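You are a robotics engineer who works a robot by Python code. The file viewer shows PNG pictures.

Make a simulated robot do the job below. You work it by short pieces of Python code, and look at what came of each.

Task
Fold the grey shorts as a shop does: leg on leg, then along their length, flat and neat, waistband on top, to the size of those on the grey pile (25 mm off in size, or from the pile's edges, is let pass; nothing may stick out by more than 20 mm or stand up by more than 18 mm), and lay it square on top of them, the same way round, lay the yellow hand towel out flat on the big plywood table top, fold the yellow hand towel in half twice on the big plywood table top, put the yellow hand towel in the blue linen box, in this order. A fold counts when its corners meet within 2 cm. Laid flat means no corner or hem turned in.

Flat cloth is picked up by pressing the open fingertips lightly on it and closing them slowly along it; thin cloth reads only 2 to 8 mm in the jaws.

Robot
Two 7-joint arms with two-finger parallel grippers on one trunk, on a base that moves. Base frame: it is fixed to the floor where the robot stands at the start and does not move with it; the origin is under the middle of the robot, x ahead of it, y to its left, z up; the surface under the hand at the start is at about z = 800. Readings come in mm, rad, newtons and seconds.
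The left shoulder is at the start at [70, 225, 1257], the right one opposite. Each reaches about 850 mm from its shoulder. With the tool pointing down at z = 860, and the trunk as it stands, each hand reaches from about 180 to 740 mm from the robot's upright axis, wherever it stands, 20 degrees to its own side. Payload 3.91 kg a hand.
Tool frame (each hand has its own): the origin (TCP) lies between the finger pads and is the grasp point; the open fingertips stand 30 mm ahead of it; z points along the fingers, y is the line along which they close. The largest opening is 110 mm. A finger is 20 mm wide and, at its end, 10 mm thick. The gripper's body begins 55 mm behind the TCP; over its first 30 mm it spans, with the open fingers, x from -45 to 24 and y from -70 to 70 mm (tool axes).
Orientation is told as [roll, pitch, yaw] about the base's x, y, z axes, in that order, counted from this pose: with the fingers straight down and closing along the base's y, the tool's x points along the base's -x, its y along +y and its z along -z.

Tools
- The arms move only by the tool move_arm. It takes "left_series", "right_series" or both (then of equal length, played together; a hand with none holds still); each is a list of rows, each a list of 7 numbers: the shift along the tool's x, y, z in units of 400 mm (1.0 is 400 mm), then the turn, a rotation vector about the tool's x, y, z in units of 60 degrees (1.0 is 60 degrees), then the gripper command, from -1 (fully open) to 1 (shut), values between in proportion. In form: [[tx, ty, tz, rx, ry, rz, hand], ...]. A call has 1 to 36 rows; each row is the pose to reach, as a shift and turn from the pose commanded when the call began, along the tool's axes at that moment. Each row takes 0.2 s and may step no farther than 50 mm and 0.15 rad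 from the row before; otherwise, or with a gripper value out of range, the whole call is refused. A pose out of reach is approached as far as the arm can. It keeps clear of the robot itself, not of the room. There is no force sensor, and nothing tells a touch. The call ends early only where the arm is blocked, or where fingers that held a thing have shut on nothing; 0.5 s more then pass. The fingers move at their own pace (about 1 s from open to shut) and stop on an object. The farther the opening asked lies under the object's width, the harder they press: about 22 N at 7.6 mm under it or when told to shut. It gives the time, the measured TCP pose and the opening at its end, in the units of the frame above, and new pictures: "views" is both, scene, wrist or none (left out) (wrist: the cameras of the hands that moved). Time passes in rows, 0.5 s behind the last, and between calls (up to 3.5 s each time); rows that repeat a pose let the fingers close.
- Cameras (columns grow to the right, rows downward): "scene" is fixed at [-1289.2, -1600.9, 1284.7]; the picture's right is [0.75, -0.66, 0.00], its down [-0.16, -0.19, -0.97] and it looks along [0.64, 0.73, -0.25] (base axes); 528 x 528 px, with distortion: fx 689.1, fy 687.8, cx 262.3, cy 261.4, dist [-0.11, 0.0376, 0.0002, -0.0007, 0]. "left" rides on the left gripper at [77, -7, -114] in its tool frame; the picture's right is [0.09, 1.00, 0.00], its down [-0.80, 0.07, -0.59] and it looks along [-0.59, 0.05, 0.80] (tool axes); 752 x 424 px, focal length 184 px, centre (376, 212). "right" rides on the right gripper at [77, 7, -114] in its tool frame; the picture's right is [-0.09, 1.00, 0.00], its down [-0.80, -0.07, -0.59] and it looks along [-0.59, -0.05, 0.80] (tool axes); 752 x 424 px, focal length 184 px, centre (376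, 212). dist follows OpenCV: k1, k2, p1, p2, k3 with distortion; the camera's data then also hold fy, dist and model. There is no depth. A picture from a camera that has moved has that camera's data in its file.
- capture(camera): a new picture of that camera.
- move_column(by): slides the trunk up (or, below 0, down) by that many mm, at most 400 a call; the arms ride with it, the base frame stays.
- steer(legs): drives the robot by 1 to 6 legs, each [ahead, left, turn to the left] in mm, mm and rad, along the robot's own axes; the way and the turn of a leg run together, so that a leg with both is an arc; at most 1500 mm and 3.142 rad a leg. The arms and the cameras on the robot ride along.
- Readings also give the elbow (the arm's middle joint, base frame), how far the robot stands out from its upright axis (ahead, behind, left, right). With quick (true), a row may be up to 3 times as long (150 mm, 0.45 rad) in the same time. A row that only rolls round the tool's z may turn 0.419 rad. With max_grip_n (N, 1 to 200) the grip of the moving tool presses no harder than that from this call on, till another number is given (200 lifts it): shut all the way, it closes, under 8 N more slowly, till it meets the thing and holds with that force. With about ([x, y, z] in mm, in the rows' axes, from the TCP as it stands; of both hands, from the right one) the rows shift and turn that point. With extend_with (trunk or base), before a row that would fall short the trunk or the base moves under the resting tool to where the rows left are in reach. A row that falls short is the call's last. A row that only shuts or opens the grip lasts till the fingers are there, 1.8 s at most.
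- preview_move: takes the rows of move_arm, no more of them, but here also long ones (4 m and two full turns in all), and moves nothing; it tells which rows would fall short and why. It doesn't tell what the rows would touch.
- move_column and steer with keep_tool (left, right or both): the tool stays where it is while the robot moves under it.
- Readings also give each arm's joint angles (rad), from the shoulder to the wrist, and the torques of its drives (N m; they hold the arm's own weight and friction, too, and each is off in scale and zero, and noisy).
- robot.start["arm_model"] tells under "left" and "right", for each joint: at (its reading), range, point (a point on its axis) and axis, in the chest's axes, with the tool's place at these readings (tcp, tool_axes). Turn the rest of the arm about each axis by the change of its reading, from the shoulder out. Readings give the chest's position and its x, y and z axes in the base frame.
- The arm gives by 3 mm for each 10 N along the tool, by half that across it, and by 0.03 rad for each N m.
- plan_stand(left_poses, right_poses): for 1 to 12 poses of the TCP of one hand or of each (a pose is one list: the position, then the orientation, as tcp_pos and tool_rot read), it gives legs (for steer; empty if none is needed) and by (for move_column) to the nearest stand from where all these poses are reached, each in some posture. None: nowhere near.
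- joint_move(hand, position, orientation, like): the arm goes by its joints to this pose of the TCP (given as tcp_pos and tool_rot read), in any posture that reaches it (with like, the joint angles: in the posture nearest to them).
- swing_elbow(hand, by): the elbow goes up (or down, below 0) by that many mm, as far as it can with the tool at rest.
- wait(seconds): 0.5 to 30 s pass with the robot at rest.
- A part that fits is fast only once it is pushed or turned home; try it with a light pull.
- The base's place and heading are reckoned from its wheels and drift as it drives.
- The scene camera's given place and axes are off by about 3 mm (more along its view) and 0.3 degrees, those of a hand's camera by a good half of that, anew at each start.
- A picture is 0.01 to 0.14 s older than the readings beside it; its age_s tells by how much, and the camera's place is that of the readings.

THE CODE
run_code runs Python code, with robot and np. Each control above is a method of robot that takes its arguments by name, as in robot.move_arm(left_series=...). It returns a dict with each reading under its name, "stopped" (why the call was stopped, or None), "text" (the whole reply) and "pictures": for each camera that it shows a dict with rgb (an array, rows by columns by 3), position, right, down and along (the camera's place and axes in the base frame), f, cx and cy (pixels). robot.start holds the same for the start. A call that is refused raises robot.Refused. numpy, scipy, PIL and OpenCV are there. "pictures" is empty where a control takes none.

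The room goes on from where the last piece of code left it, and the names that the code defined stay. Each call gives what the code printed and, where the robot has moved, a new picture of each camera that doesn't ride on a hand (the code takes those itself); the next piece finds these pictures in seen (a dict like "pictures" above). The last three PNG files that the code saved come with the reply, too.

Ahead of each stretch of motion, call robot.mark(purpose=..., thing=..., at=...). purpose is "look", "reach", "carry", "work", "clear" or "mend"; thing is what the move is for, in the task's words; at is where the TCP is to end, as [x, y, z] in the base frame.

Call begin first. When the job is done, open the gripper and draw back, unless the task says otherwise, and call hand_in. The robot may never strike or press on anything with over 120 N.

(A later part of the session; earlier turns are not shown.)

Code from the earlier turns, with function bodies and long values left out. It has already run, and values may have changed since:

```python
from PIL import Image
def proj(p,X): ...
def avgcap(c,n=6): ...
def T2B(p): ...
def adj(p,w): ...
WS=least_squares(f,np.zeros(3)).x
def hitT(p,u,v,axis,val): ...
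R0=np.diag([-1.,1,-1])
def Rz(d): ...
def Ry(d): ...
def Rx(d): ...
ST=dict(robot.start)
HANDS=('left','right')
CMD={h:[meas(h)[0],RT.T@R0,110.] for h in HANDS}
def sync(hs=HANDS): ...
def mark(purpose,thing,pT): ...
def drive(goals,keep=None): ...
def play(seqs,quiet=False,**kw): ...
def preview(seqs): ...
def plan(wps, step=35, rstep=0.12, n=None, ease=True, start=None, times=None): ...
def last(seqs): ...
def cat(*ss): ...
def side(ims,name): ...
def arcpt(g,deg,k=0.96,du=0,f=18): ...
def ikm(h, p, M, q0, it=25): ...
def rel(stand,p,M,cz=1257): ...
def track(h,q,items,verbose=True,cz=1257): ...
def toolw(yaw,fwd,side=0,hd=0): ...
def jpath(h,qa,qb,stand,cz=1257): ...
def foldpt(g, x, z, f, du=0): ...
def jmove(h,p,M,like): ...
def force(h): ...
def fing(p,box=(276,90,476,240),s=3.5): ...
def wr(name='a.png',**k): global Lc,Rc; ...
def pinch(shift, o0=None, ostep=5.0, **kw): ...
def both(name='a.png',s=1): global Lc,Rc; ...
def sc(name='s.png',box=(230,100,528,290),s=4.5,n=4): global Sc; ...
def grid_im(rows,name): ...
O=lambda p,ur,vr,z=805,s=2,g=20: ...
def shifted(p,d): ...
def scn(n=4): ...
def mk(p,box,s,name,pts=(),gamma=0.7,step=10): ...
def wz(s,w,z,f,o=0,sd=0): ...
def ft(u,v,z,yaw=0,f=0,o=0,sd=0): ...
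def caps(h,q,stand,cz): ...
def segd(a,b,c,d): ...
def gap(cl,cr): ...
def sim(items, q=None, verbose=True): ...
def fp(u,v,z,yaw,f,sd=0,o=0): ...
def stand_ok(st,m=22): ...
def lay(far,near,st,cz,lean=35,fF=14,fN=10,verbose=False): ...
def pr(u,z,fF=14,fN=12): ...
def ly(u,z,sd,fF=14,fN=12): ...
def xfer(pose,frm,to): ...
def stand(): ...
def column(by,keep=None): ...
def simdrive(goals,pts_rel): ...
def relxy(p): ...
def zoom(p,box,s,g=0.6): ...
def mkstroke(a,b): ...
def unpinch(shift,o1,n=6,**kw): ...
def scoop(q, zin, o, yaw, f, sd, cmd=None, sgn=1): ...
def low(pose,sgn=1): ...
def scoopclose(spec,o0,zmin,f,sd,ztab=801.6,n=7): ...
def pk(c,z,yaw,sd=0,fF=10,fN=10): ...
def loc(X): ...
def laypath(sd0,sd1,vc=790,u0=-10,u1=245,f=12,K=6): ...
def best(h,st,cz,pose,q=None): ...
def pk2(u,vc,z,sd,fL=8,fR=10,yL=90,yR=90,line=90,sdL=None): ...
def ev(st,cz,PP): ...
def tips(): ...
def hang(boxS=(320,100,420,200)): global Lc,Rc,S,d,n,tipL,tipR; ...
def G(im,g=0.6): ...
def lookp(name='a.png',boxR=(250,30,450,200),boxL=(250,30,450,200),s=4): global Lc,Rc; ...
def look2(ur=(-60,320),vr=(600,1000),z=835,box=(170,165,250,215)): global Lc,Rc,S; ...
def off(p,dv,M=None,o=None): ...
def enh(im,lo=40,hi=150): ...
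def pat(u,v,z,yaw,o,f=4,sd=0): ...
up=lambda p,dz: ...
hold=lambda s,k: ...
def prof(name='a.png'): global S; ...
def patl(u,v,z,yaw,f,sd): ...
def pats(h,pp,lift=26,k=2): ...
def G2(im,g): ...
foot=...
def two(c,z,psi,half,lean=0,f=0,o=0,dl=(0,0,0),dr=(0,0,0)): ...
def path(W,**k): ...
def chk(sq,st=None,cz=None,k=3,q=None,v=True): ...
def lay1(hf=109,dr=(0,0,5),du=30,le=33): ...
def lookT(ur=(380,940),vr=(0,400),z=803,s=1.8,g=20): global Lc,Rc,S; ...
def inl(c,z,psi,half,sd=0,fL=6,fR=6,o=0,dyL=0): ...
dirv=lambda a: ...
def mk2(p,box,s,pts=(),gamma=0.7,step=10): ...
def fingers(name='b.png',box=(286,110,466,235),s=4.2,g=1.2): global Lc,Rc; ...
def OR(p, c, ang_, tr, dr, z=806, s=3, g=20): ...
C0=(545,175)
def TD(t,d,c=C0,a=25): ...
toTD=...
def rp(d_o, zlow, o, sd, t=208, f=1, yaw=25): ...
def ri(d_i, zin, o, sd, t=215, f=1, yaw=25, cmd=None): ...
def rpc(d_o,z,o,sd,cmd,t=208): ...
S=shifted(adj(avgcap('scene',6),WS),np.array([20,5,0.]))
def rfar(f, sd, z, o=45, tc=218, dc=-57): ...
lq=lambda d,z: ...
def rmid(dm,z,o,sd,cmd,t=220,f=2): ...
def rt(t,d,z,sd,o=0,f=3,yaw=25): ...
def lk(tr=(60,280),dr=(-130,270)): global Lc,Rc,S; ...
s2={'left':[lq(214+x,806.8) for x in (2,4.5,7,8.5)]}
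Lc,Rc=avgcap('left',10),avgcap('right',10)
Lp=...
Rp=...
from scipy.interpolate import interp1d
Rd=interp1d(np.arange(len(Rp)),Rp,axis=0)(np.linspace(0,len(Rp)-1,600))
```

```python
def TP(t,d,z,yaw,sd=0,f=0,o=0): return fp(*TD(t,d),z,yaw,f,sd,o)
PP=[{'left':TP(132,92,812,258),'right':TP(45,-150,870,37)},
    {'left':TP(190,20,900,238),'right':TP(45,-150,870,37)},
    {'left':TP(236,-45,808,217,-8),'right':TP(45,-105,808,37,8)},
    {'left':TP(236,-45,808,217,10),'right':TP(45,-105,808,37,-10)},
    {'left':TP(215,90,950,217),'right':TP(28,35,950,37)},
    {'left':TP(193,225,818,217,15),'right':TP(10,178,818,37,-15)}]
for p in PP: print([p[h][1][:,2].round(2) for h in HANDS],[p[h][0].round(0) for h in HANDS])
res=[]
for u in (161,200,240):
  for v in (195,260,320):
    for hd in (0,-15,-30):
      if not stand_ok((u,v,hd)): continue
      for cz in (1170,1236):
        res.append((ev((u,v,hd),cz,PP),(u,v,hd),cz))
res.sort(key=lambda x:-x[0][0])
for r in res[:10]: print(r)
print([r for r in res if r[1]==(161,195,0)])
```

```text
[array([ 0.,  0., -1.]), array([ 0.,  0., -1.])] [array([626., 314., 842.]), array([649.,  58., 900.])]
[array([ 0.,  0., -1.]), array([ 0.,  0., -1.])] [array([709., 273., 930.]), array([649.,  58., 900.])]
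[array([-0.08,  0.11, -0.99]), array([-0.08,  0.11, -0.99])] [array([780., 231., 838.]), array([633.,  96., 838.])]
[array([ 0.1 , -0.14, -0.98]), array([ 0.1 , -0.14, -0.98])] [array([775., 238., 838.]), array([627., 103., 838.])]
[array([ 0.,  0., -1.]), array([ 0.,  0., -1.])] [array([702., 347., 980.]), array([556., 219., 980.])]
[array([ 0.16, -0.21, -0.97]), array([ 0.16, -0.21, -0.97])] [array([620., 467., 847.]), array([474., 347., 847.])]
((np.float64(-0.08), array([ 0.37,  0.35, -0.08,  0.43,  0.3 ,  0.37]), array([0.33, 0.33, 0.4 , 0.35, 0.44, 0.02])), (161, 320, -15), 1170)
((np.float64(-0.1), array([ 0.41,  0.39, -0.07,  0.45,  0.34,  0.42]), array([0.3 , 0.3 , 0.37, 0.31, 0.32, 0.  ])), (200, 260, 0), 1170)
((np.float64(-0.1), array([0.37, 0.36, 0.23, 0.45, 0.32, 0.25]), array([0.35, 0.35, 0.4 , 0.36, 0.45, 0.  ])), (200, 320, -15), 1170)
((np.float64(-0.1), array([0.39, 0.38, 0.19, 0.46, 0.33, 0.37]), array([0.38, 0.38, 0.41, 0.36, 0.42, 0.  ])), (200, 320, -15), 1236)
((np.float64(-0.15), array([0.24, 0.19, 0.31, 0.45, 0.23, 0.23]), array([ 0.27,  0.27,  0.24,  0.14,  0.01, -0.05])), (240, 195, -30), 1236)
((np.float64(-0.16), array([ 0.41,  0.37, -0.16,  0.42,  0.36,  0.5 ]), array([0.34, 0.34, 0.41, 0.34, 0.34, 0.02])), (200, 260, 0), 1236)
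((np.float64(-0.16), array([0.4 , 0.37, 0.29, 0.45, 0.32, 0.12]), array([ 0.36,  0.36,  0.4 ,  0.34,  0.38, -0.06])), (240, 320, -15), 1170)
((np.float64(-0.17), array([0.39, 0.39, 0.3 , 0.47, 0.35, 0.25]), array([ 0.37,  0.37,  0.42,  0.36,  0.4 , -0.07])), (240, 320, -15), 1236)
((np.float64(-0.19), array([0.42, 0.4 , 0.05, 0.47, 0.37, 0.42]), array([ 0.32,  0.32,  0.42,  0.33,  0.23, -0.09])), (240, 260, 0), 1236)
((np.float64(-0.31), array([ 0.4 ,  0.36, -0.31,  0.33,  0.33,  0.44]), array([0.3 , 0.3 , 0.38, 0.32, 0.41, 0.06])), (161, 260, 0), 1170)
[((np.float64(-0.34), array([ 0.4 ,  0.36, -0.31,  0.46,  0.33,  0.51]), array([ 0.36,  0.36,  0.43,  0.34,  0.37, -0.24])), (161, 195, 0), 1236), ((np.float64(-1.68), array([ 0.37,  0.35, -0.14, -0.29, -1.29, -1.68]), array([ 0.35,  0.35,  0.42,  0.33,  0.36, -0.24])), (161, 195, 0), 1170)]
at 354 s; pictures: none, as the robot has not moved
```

```python
PP=[{'left':TP(132,92,812,258),'right':TP(45,-150,870,37)},
    {'left':TP(236,-45,808,217,-8),'right':TP(45,-105,808,37,8)},
    {'left':TP(236,-45,808,217,8),'right':TP(45,-105,808,37,-8)},
    {'left':TP(215,90,950,217),'right':TP(28,35,950,37)},
    {'left':TP(193,225,818,217,8),'right':TP(10,178,818,37,-8)},
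    {'left':TP(195,70,812,217,-30),'right':TP(45,35,812,37,30)}]
res=[]
for u in (160,200,240):
  for v in (260,320,380,440):
    for hd in (10,0,-12,-24,-36):
      if not stand_ok((u,v,hd)): continue
      for cz in (1200,):
        res.append((ev((u,v,hd),cz,PP),(u,v,hd),cz))
res.sort(key=lambda x:-x[0][0])
for r in res[:10]: print(r)
st=res[0][1]
for p in PP: print([np.round(best(h,st,1200,p[h])[1],2) for h in HANDS])
print(robot.start['arm_model']['right'].keys() if isinstance(robot.start['arm_model']['right'],dict) else type(robot.start['arm_model']['right']))
try: print([j['range'] for j in robot.start['arm_model']['right']['joints']])
except Exception as e: print(e)
```

```text
((np.float64(0.05), array([0.39, 0.24, 0.43, 0.3 , 0.28, 0.06]), array([0.36, 0.39, 0.37, 0.44, 0.15, 0.47])), (200, 380, -24), 1200)
((np.float64(0.04), array([0.39, 0.29, 0.43, 0.31, 0.16, 0.14]), array([0.36, 0.39, 0.38, 0.44, 0.14, 0.49])), (240, 380, -24), 1200)
((np.float64(0.04), array([0.4 , 0.15, 0.42, 0.35, 0.24, 0.04]), array([0.33, 0.38, 0.38, 0.4 , 0.3 , 0.45])), (240, 440, -24), 1200)
((np.float64(0.0), array([0.39, 0.11, 0.43, 0.34, 0.37, 0.  ]), array([0.35, 0.39, 0.36, 0.43, 0.14, 0.5 ])), (200, 320, -12), 1200)
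((np.float64(-0.01), array([0.41, 0.27, 0.44, 0.34, 0.26, 0.11]), array([0.33, 0.4 , 0.36, 0.34, 0.09, 0.5 ])), (240, 320, -12), 1200)
((np.float64(-0.03), array([ 0.42,  0.  ,  0.41,  0.39,  0.3 , -0.03]), array([0.31, 0.38, 0.34, 0.27, 0.11, 0.48])), (240, 380, -12), 1200)
((np.float64(-0.07), array([0.35, 0.31, 0.41, 0.2 , 0.04, 0.18]), array([0.37, 0.4 , 0.37, 0.41, 0.03, 0.38])), (240, 380, -36), 1200)
((np.float64(-0.08), array([0.35, 0.3 , 0.41, 0.19, 0.15, 0.13]), array([0.34, 0.29, 0.35, 0.33, 0.02, 0.24])), (200, 380, -36), 1200)
((np.float64(-0.09), array([ 0.38,  0.02,  0.43,  0.28,  0.35, -0.05]), array([0.37, 0.42, 0.36, 0.43, 0.01, 0.52])), (160, 260, -12), 1200)
((np.float64(-0.09), array([0.34, 0.26, 0.42, 0.19, 0.28, 0.08]), array([0.16, 0.09, 0.24, 0.24, 0.01, 0.07])), (160, 380, -36), 1200)
[array([ 1.76,  0.5 , -2.13,  1.87, -1.08,  0.03,  1.54]), array([ 1.86,  0.29, -2.18,  1.4 , -1.1 ,  0.37,  1.61])]
[array([ 1.59, -0.07, -2.32,  0.68, -1.22,  0.63,  0.29]), array([ 1.68,  0.26, -2.12,  1.32, -1.08,  0.38,  1.59])]
[array([ 1.62,  0.32, -2.04,  1.22, -1.03,  0.15,  0.45]), array([ 1.72,  0.25, -2.13,  1.53, -1.09,  0.04,  1.78])]
[array([ 2.18,  0.59, -2.24,  1.83, -1.15,  0.41,  0.65]), array([ 2.17,  0.17, -2.05,  1.91, -1.02,  0.45,  2.23])]
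[array([ 1.61,  1.24, -1.98,  2.23, -1.14, -0.27,  0.42]), array([ 1.7 , -0.25, -1.96,  1.86, -1.25, -0.06,  2.6 ])]
[array([ 1.65, -0.09, -2.51,  0.92, -1.4 ,  0.86,  0.29]), array([ 1.62,  0.19, -2.08,  1.38, -1.  ,  0.66,  1.75])]
dict_keys(['at', 'range', 'point', 'axis', 'slides', 'tcp', 'tool_axes'])
'joints'
at 354 s; pictures: none, as the robot has not moved
```

```python
NS=(220,395,-23)
print(stand_ok(NS),ev(NS,1236,PP))
S0=stand()
preL=TP(135,95,905,258,o=32); preR=TP(50,-135,905,37,o=40)
pl,pr=xfer(preL,NS,S0),xfer(preR,NS,S0)
W=[{'left':up(tuple(CMD['left']),22),'right':up(tuple(CMD['right']),28)},{'left':pl,'right':pr}]
sq=path(W,step=35)
print(len(sq['left'])); print(chk(sq,k=3)[:3]); r=preview(sq)
simdrive([NS],[relxy(pl[0]),relxy(pr[0])])
```

```text
True (np.float64(0.05), array([0.4 , 0.24, 0.45, 0.35, 0.32, 0.05]), array([0.36, 0.39, 0.38, 0.44, 0.19, 0.46]))
15
   l [ 1.7  0.8 -2.1  1.7 -1.1  0.  -0.3] 0.36 r [ 1.5 -0.4 -2.6  0.4 -0.9  0.8  2.3] 0.0 gap 110 wall 290
   l [ 1.8  0.8 -2.1  1.7 -1.1  0.1 -0.1] 0.33 r [ 1.6 -0.4 -2.5  0.5 -1.   0.7  2.1] 0.04 gap 104 wall 289
   l [ 1.9  0.8 -2.2  1.8 -1.1  0.1  0.4] 0.32 r [ 1.7 -0.2 -2.2  0.8 -1.2  0.5  1.9] 0.23 gap 100 wall 299
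   l [ 1.9  0.7 -2.2  1.9 -1.1  0.1  1. ] 0.33 r [ 1.8  0.1 -2.2  1.2 -1.1  0.4  1.8] 0.36 gap 102 wall 326
   l [ 1.9  0.5 -2.2  2.  -1.1  0.2  1.4] 0.37 r [ 1.9  0.3 -2.2  1.4 -1.1  0.4  1.7] 0.36 gap 107 wall 366
   l [ 2.   0.4 -2.1  2.  -1.1  0.2  1.7] 0.4 r [ 1.9  0.4 -2.2  1.5 -1.1  0.3  1.7] 0.36 gap 111 wall 392
(np.float64(0.0), 100, 289)
preview: every row is in reach
[164. 221.] -3 True [[573.0, 290.0], [676.0, 68.0]]
[168. 247.] -6 True [[580.0, 295.0], [672.0, 68.0]]
[174. 273.] -9 True [[587.0, 300.0], [668.0, 68.0]]
[180. 298.] -11 True [[595.0, 304.0], [663.0, 69.0]]
[188. 323.] -14 True [[603.0, 308.0], [659.0, 70.0]]
[198. 348.] -17 True [[611.0, 312.0], [655.0, 71.0]]
[208. 372.] -20 True [[619.0, 315.0], [651.0, 72.0]]
[220. 395.] -23 True [[627.0, 318.0], [647.0, 74.0]]
at 354 s; pictures: scene
```

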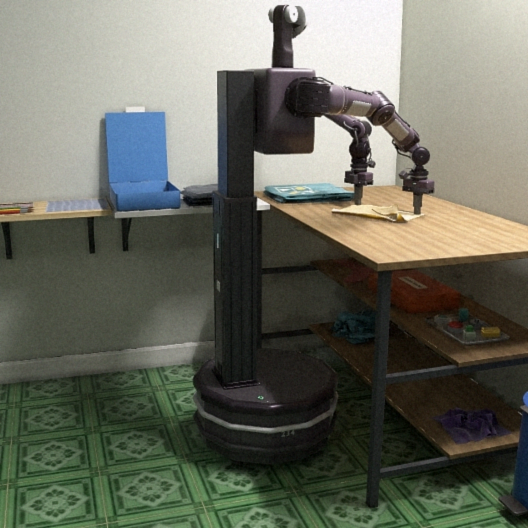

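```python
mark('mend','yellow hand towel: lay the top corner forward again',preL[0])
play(sq,quiet=True)
drive([NS])
def lk(tr=(-40,290),dr=(-170,280),z=808,s=1.95):
    global Lc,Rc,S
    Lc,Rc=avgcap('left',6),avgcap('right',6)
    side([G2(OR(Lc,C0,25,tr,dr,z=z,s=s),1.5),G2(OR(Rc,C0,25,tr,dr,z=z,s=s),1.3)],'a.png')
    side([Image.fromarray(Lc['rgb']).rotate(180),Image.fromarray(Rc['rgb']).rotate(180)],'b.png')
    S=shifted(adj(avgcap('scene',6),WS),np.array([20,5,0.])); mk(S,(305,185,485,240),8,'c.png',gamma=1.6)
lk()
```

```text
[[18.357995376256838, 208.7459847672458, -0.4028514559173916]]
t 359.8 stopped: None | base T [220.3 394.7] -22.1 chest z 1236.4
  left [628.6 326.3 935. ] err [ 0.  -1.6  0.2] [ 0.1  0.1 -0.3] open 31.8 q [ 1.8   0.5  -1.96  1.98 -1.24  0.08  1.64] elb [ 663.  596. 1292.]
  right [651.4  83.7 935.8] err [-1.3 -0.   1.1] [ 0.2  0.  -0. ] open 40.0 q [ 1.93  0.4  -2.22  1.6  -1.06  0.32  1.71] elb [ 411.  -34. 1325.]
at 360 s; pictures: scene, a.png, b.png, c.png
```

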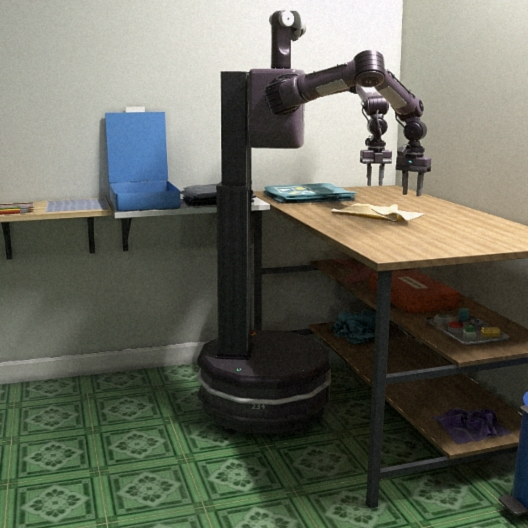

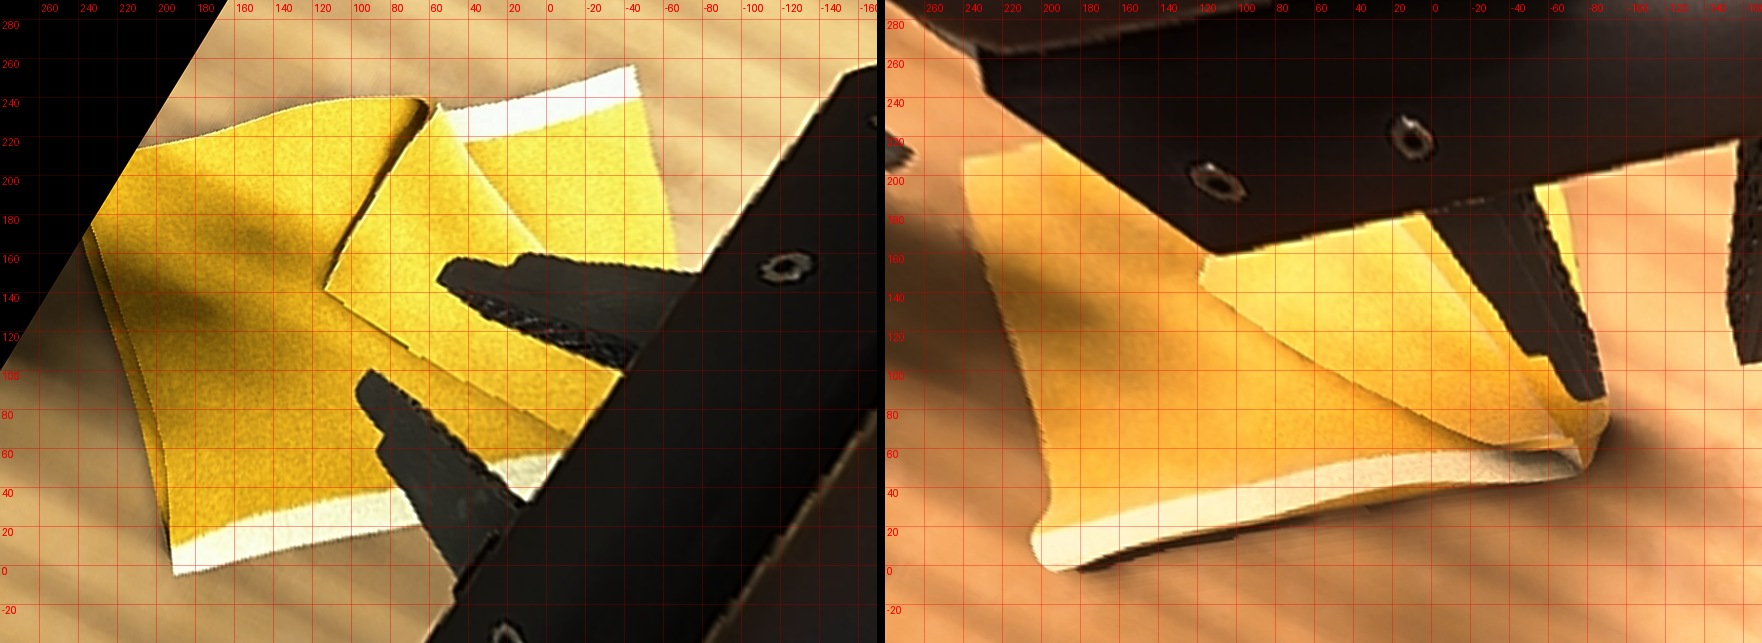

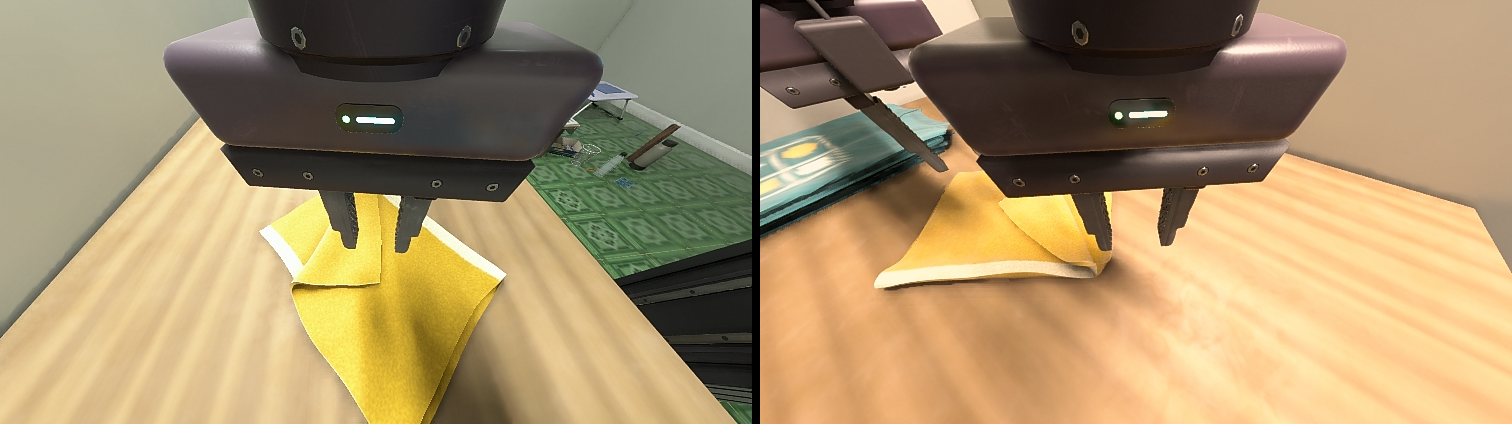

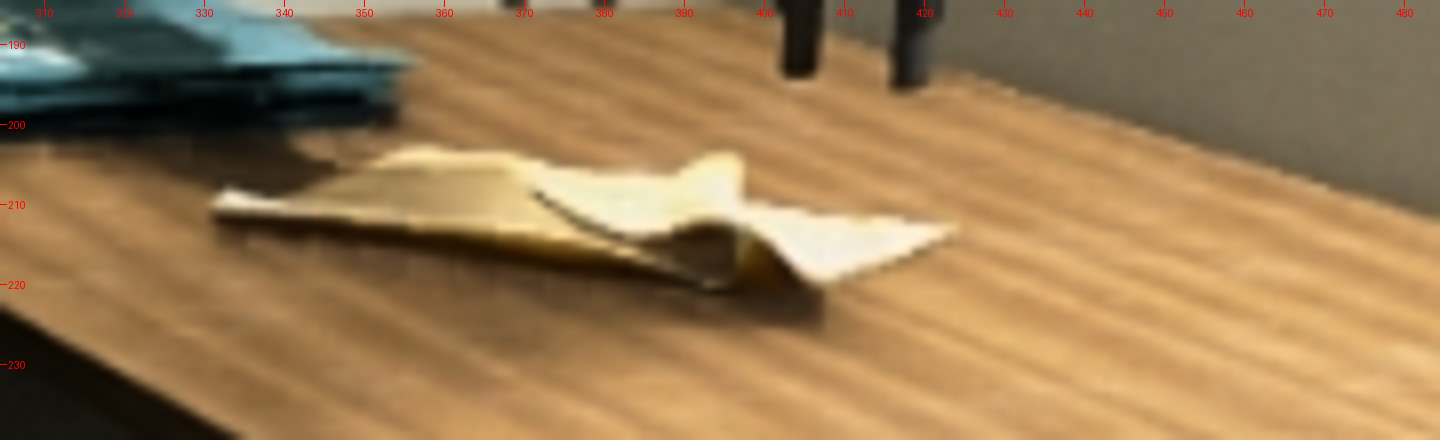

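```python
def eg(P,zin,o,tilt,yaw,sgn,zout=801.4,f=0,cmd=None):
    # inner pad corner at P (table u,v), that finger's lowest corner at zin; tilt>0: outer finger lower; sgn=+1: tool +y points into the cloth
    M=Rz(yaw)@Rx(sgn*tilt)@Ry(-f)@R0; y=M[:,1]*sgn
    tip=np.append(P,0)-y*o/2; tip[2]=0
    p=(tip-30*M[:,2],M,o); F=foot(p); I,Oo=((2,3,6,7),(0,1,4,5)) if sgn>0 else ((0,1,4,5),(2,3,6,7))
    dz=max(zin-min(F[i][2] for i in I),zout-min(F[i][2] for i in Oo))
    return (p[0]+[0,0,dz],M,o if cmd is None else cmd)
sync()
E=TD(132,99.5); Pin=E+22*dirv(352)
g=lambda z,o,tl,cmd=None: eg(Pin,z,o,tl,262,1,809.6,cmd=cmd)
s1=plan({'left':[g(830,32,2.5),g(811.6,32,2.5)]},step=28,times=[3,2],n=6)
s2={'left':[g(811.5,32,2.5,27),g(811.5,29,2.5,23),g(811.5,25,2,23),g(811.5,23,-3,20),g(811.5,21.5,-9,17),g(811.5,18,-13,14),g(811.5,15,-13,14)]}
sq=cat(s1,s2); r=preview(sq); assert 'every row' in r['text']
for p in s2['left']: print([(np.round((x[:2]-E)@dirv(352),1).item(),x[2].round(1).item()) for x in foot(p)[4:]])
mark('mend','yellow hand towel: grip the turned-back corner',sq['left'][-1][0])
play(sq)
Lc,Rc=avgcap('left',6),avgcap('right',6)
side([mk2(Lc,(316,130,436,215),8,gamma=1.0).rotate(180),mk2(Rc,(440,140,600,260),5.6,gamma=1.2).rotate(180)],'b.png')
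S=shifted(adj(avgcap('scene',6),WS),np.array([20,5,0.])); mk(S,(305,185,485,240),8,'c.png',gamma=1.6)
```

```text
preview: every row is in reach
[(-17.5, 809.8), (-7.5, 810.2), (19.5, 811.4), (29.5, 811.8)]
[(-14.0, 809.9), (-4.0, 810.4), (19.0, 811.4), (29.0, 811.8)]
[(-12.0, 810.3), (-2.0, 810.7), (21.0, 811.5), (31.0, 811.8)]
[(-9.5, 813.7), (0.5, 813.1), (20.5, 812.1), (30.5, 811.6)]
[(-6.9, 817.6), (3.0, 816.1), (19.8, 813.4), (29.7, 811.9)]
[(-3.3, 819.6), (6.4, 817.3), (20.1, 814.2), (29.8, 811.9)]
[(-1.9, 819.3), (7.9, 817.0), (21.5, 813.9), (31.3, 811.6)]
t 363.7 stopped: None | base T [220.3 394.7] -22.1 chest z 1237.3
  left [643.5 316.8 844.9] err [-0.3 -1.2  0.2] [ 0.2 -0.1 -0.1] open 13.6 q [ 1.59  0.4  -2.03  1.62 -1.14  0.21  1.45] elb [ 668.  566. 1233.]
  right [650.8  82.8 935.9] err [-0.6 -0.9  0.1] [ 0.   0.  -0.1] open 40.0 q [ 1.93  0.4  -2.22  1.6  -1.06  0.31  1.71] elb [ 411.  -34. 1326.]
at 364 s; pictures: scene, b.png, c.png
```

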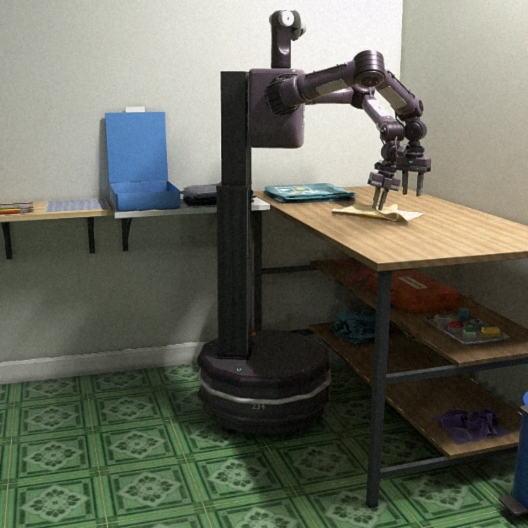

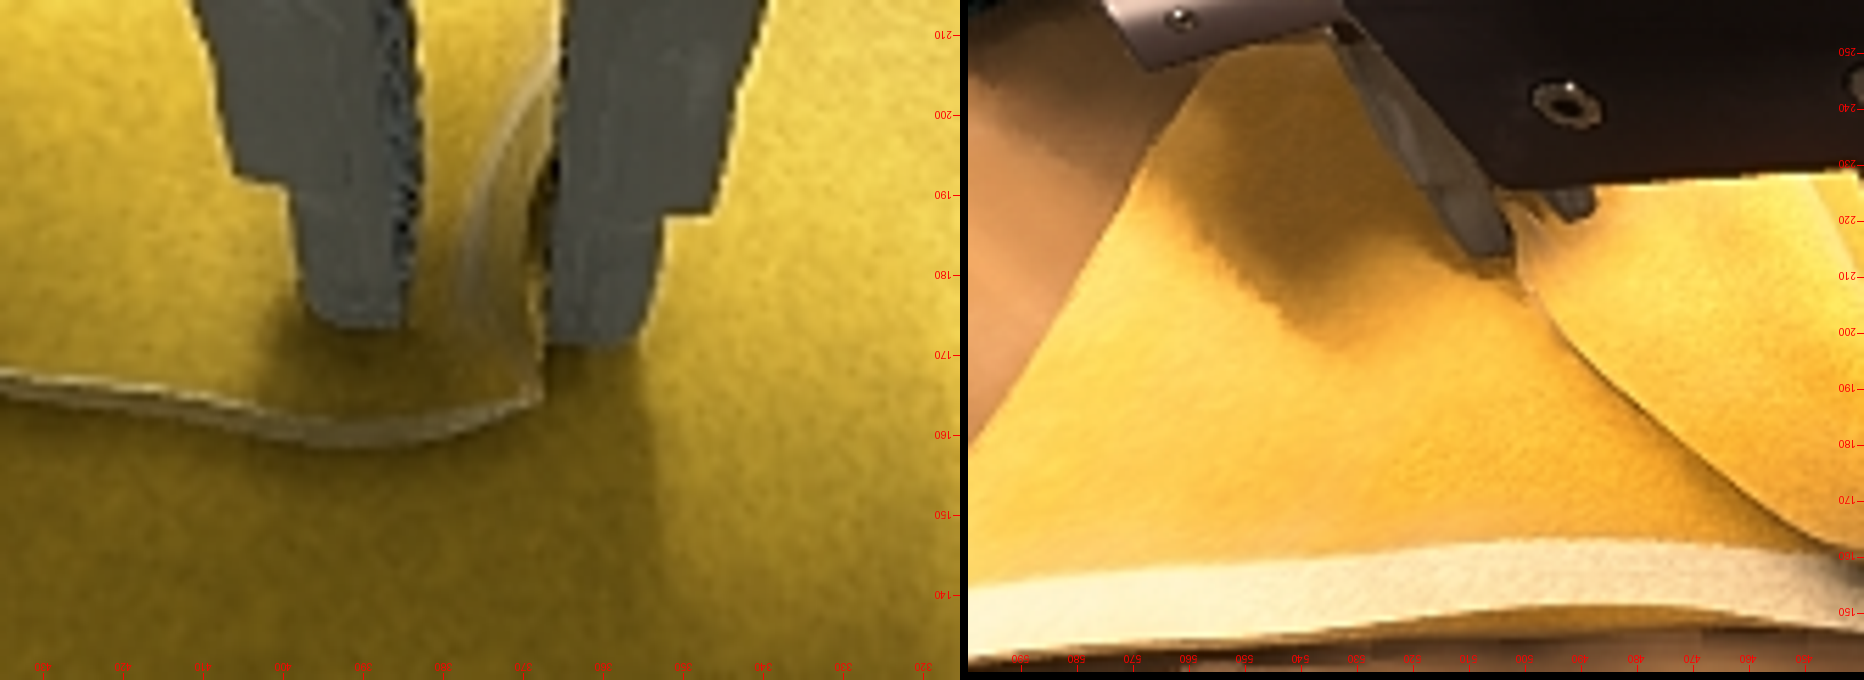

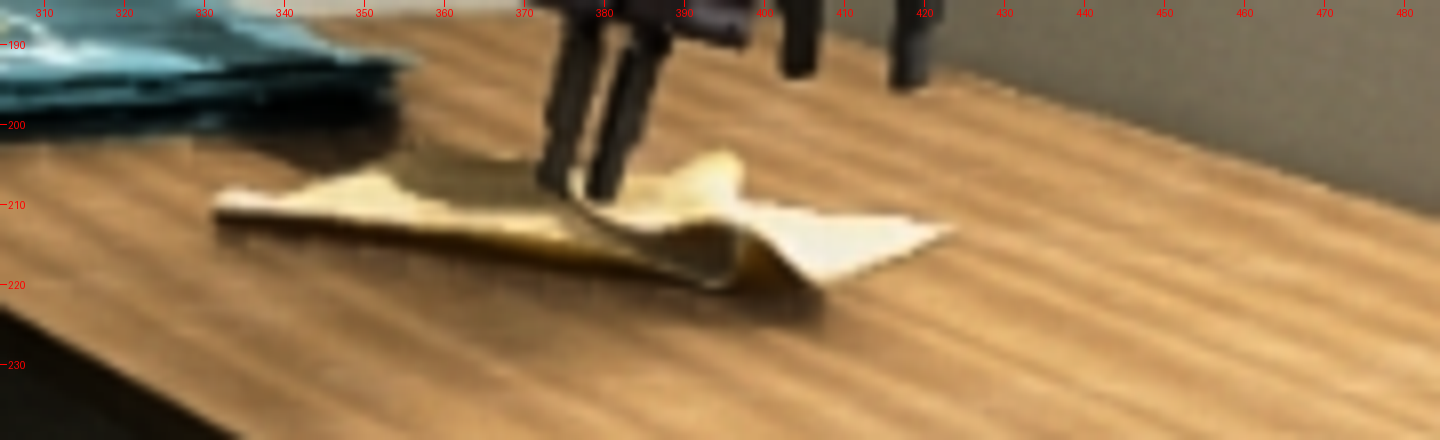

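```python
s3={'left':[g(811.5,12,-10,0),g(811.5,7,-7,0),g(811.5,4,-5,0),g(811.5,3.5,-5,0)]}
play(s3)
assert 2<ST['left_opening']<9
def lt(t,d,z,yaw,sd=0,o=0,f=0): return ft(*TD(t,d),z,yaw,f,o,sd)
W=[lt(154,82,835,258,-3),lt(174,53,866,248,0),lt(200,16,874,236,3),lt(223,-17,856,224,3),lt(234,-33,824,217,2)]
sq=plan({'left':W},step=20); r=preview(sq); assert 'every row' in r['text']
print(chk({'left':sq['left'],'right':[tuple(CMD['right'])]*len(sq['left'])},k=3,v=False)[:3])
mark('mend','yellow hand towel: lay the top corner forward again',W[-1][0])
play(sq); lk()
```

```text
t 364.8 stopped: None | base T [220.3 394.7] -22.1 chest z 1237.3
  left [644.8 317.3 843.3] err [-0.4 -0.5  0.9] [-0.1  0.1 -0. ] open 4.1 q [ 1.6   0.43 -2.04  1.72 -1.12  0.04  1.52] elb [ 668.  573. 1236.]
  right [650.9  82.6 935.7] err [-0.5 -1.1 -0.1] [ 0.   0.  -0.1] open 40.0 q [ 1.93  0.4  -2.22  1.6  -1.06  0.31  1.71] elb [ 411.  -34. 1326.]
preview: every row is in reach
(np.float64(0.37), 87, 344)
t 368.3 stopped: None | base T [220.3 394.7] -22.1 chest z 1237.1
  left [770.6 244.4 853.9] err [ 0.2 -0.4 -0.1] [-0.3 -0.2  0.1] open 2.8 q [ 1.67  0.14 -2.2   1.2  -0.98  0.28  0.58] elb [ 655.  491. 1255.]
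  right [650.9  82.5 935.7] err [-0.5 -1.2 -0.1] [ 0.   0.  -0.1] open 40.0 q [ 1.93  0.4  -2.22  1.6  -1.06  0.31  1.71] elb [ 410.  -35. 1326.]
at 368 s; pictures: scene, a.png, b.png, c.png
```

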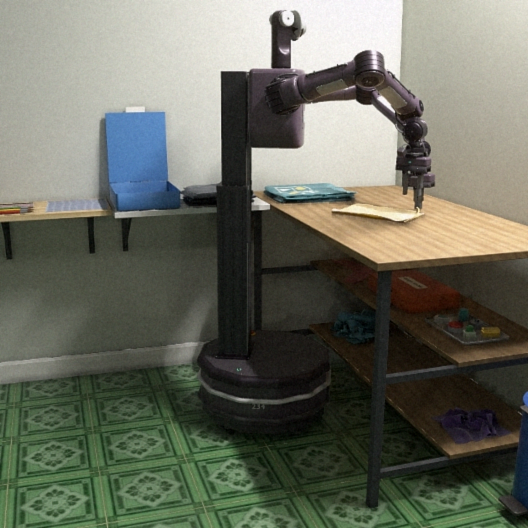

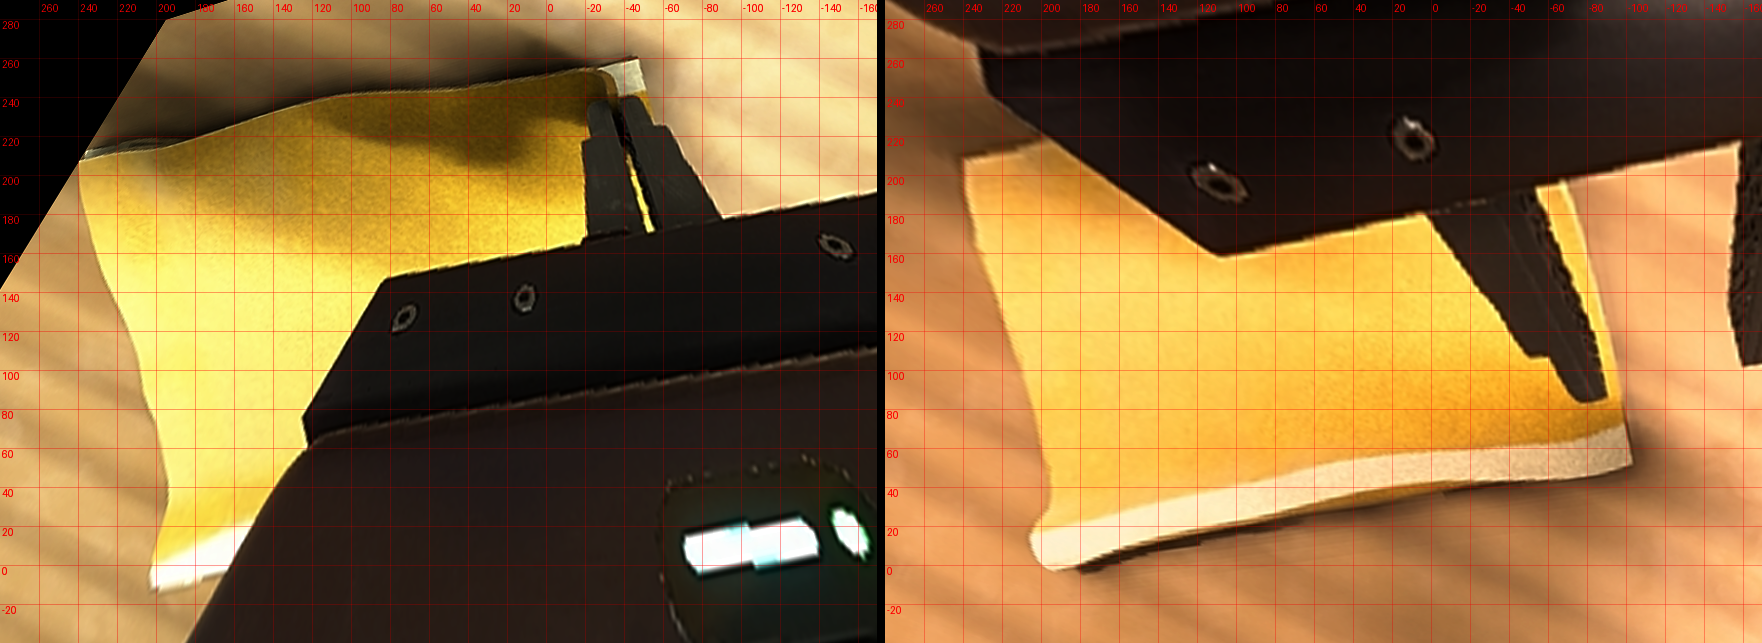

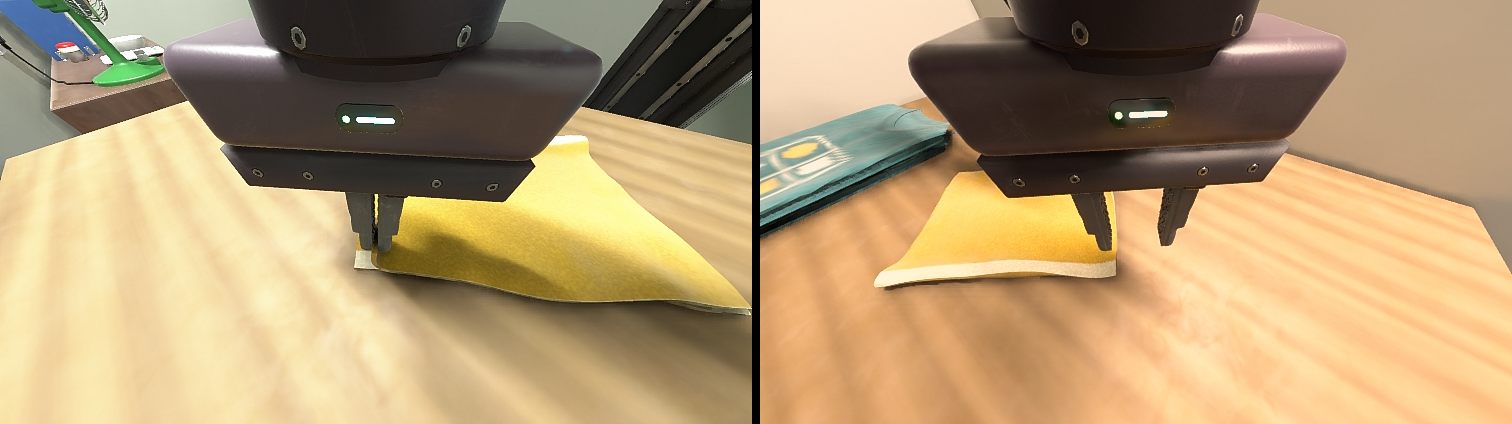

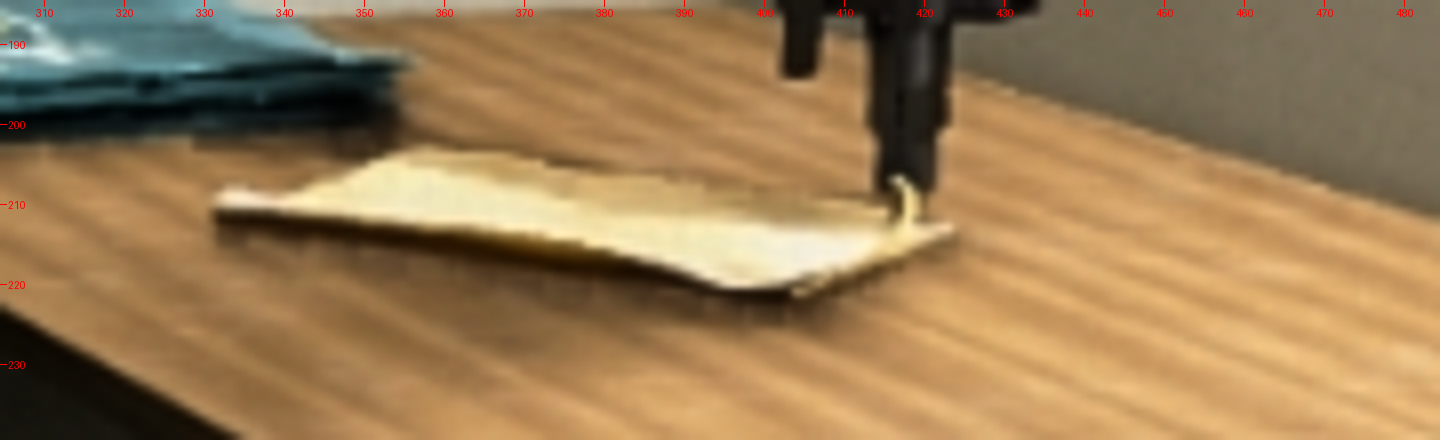

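```python
nin=dirv(305)
def G2p(z,o,tl,cmd=None,PL=TD(193,209.5),PR=TD(45,175),zo=801.2):
    return {'left':eg(PL,z,o,tl,215,1,zo,cmd=cmd),'right':eg(PR,z,o,tl,35,-1,zo,cmd=cmd)}
cur={h:tuple(CMD[h]) for h in HANDS}
hov=G2p(850,40,7)
l0=cur['left']; yo=l0[1][:,1]
rel_=[{'left':off(l0,yo*a+[0,0,b],o=o),'right':cur['right']} for a,b,o in [(3,-2,14),(9,-3,26),(15,0,38),(17,10,40)]]
s1={h:[w[h] for w in rel_] for h in HANDS}
W=[{'left':lt(236,-35,868,217,3,40),'right':TP(48,-90,905,37,o=40)},{'left':lt(212,110,885,216,5,40),'right':TP(45,70,890,36,-3,o=40)},hov]
s2=path(W,step=40,start=last(s1))
sq=cat(s1,s2); print(len(sq['left']))
test=cat(sq,path([G2p(807,38,7),G2p(807,16,-12),{'left':TP(215,90,950,215),'right':TP(55,60,950,35)},{'left':TP(235,-25,818,218,-8),'right':TP(72,-72,818,38,8)}],start=last(sq)))
print(chk(test,k=4)[:3]); r=preview(sq)
```

```text
15
   l [ 1.6  0.1 -2.1  1.1 -1.1  0.2  0.5] 0.39 r [ 1.9  0.4 -2.2  1.5 -1.1  0.3  1.7] 0.37 gap 93 wall 344
   l [ 1.7  0.1 -2.1  1.1 -1.1  0.3  0.5] 0.39 r [ 1.9  0.4 -2.2  1.6 -1.1  0.3  1.7] 0.36 gap 83 wall 344
   l [ 1.8  0.5 -2.1  1.7 -1.1  0.1  0.6] 0.39 r [ 1.9  0.2 -2.1  1.9 -1.1  0.2  2.2] 0.41 gap 82 wall 325
   l [ 1.8  1.  -2.1  2.2 -1.1 -0.2  0.6] 0.35 r [ 1.8 -0.1 -2.   1.9 -1.2  0.   2.6] 0.27 gap 59 wall 198
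   l [ 1.4  1.1 -1.9  2.2 -1.1 -0.4  0.4] 0.36 r [ 1.5 -0.3 -2.   1.7 -1.3 -0.2  2.6] 0.15 gap 52 wall 161
   l [ 1.7  0.7 -2.2  1.9 -1.2  0.   0.6] 0.28 r [ 1.5  0.  -2.   1.8 -1.   0.   2.3] 0.43 gap 52 wall 274
   l [ 2.   0.6 -2.2  1.9 -1.1  0.3  0.7] 0.33 r [ 2.   0.1 -2.   1.9 -1.   0.3  2.4] 0.44 gap 58 wall 299
   l [ 1.9  0.3 -2.2  1.5 -1.1  0.4  0.6] 0.33 r [ 2.   0.3 -2.1  1.8 -1.   0.3  2.1] 0.42 gap 53 wall 344
   l [ 1.7  0.  -2.2  1.  -1.2  0.5  0.5] 0.31 r [ 1.7  0.3 -2.1  1.5 -1.1  0.3  1.7] 0.42 gap 41 wall 344
   l [ 1.6 -0.1 -2.3  0.8 -1.2  0.5  0.4] 0.29 r [ 1.6  0.3 -2.1  1.4 -1.1  0.3  1.6] 0.41 gap 37 wall 344
(np.float64(0.15), 37, 161)
preview: every row is in reach
at 368 s; pictures: scene
```

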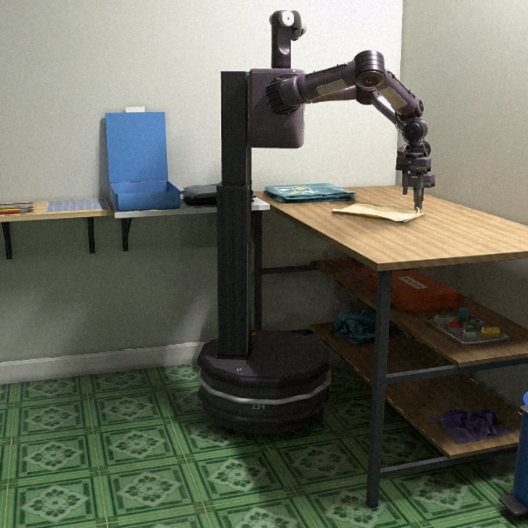

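```python
sa={h:sq[h][:7] for h in HANDS}; sb={h:sq[h][7:] for h in HANDS}
mark('clear','yellow hand towel',sa['left'][-1][0])
play(sa); lk()
side([G2(OR(Lc,C0,25,(200,280),(-90,30),z=806,s=7,g=10),1.2)],'b.png')
```

```text
t 370.6 stopped: None | base T [220.3 394.7] -22.1 chest z 1235.5
  left [760.  262.9 904.6] err [-0.1 -0.8 -0.1] [ 0.1 -0.3 -0.2] open 41.0 q [ 1.8   0.26 -2.17  1.41 -1.02  0.26  0.63] elb [ 658.  525. 1293.]
  right [608.3 142.9 933.2] err [-0.6 -0.5 -0.2] [0.2 0.1 0.1] open 40.0 q [ 1.92  0.39 -2.13  1.82 -1.09  0.21  1.93] elb [ 412.  -32. 1323.]
at 371 s; pictures: scene, a.png, c.png, b.png
```

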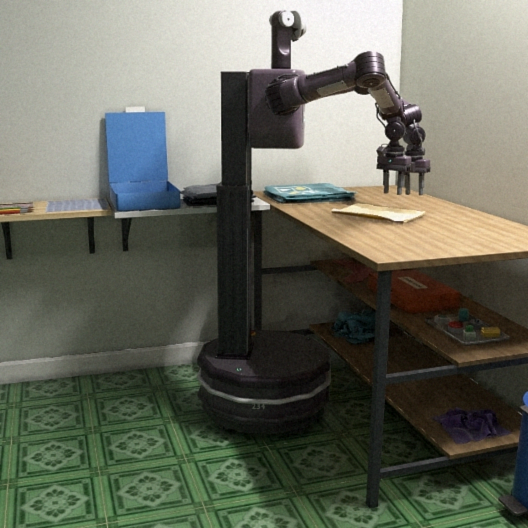

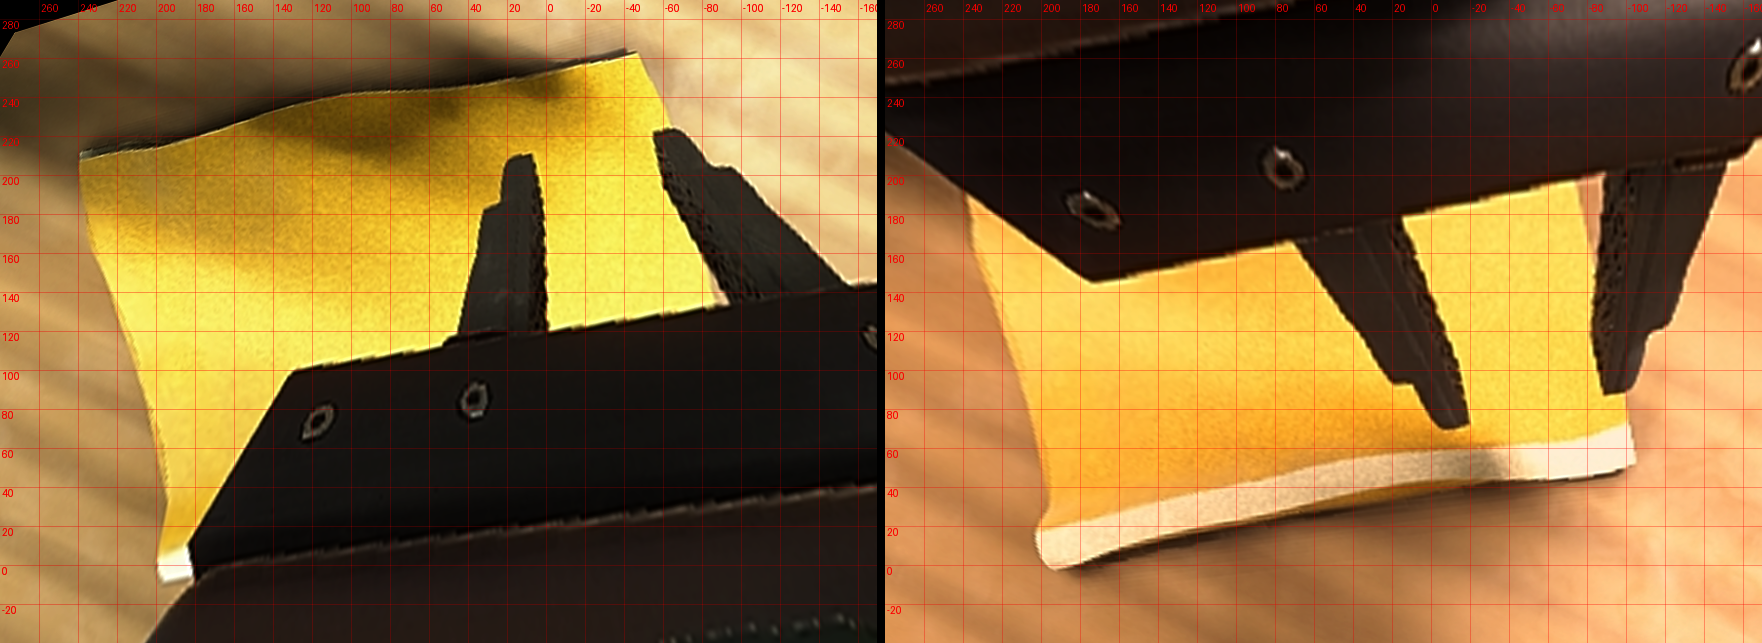

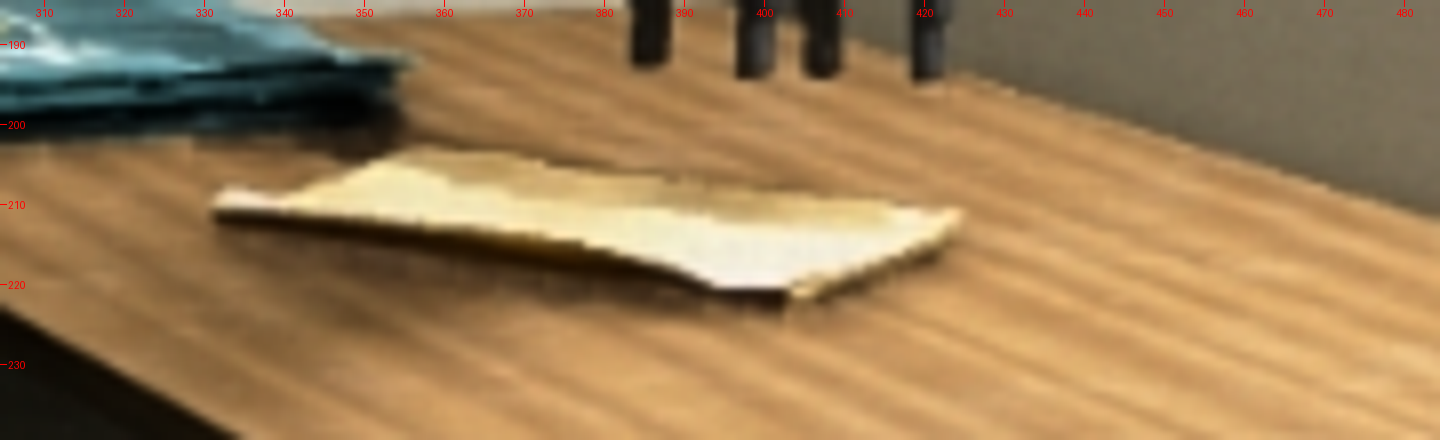

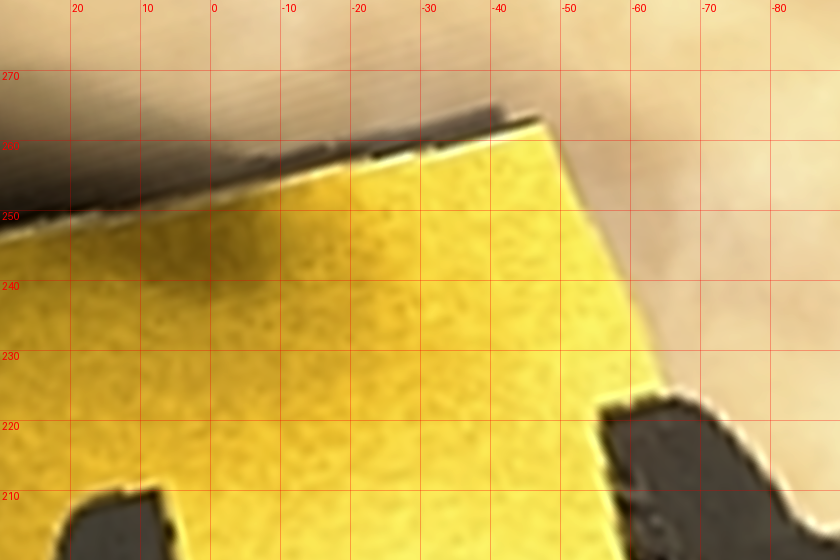

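```python
mark('reach','yellow hand towel: left edge, for the second fold',hov['left'][0])
play(sb)
Lc,Rc=avgcap('left',8),avgcap('right',8)
side([G2(OR(Lc,C0,25,(120,240),(150,290),z=806,s=6,g=10),1.0),G2(OR(Rc,C0,25,(-20,100),(120,260),z=806,s=6,g=10),1.0)],'a.png')
side([Image.fromarray(Lc['rgb']).rotate(180),Image.fromarray(Rc['rgb']).rotate(180)],'b.png')
side([G2(OR(Lc,C0,25,(-40,290),(-170,280),z=808,s=1.95),1.5),G2(OR(Rc,C0,25,(-40,290),(-170,280),z=808,s=1.95),1.3)],'c.png')
```

```text
t 372.8 stopped: None | base T [220.3 394.7] -22.1 chest z 1235.2
  left [618.2 465.4 877.5] err [ 0.3 -0.3  0.2] [ 0.2 -0.   0.3] open 41.0 q [ 1.76  1.06 -2.18  2.29 -1.06 -0.28  0.55] elb [ 611.  754. 1254.]
  right [497.9 371.4 876.9] err [-0.5 -0.5 -0.4] [ 0.1 -0.1 -0.1] open 40.0 q [ 1.72 -0.26 -1.98  1.88 -1.21 -0.05  2.69] elb [ 497.  144. 1270.]
at 373 s; pictures: scene, a.png, b.png, c.png
```

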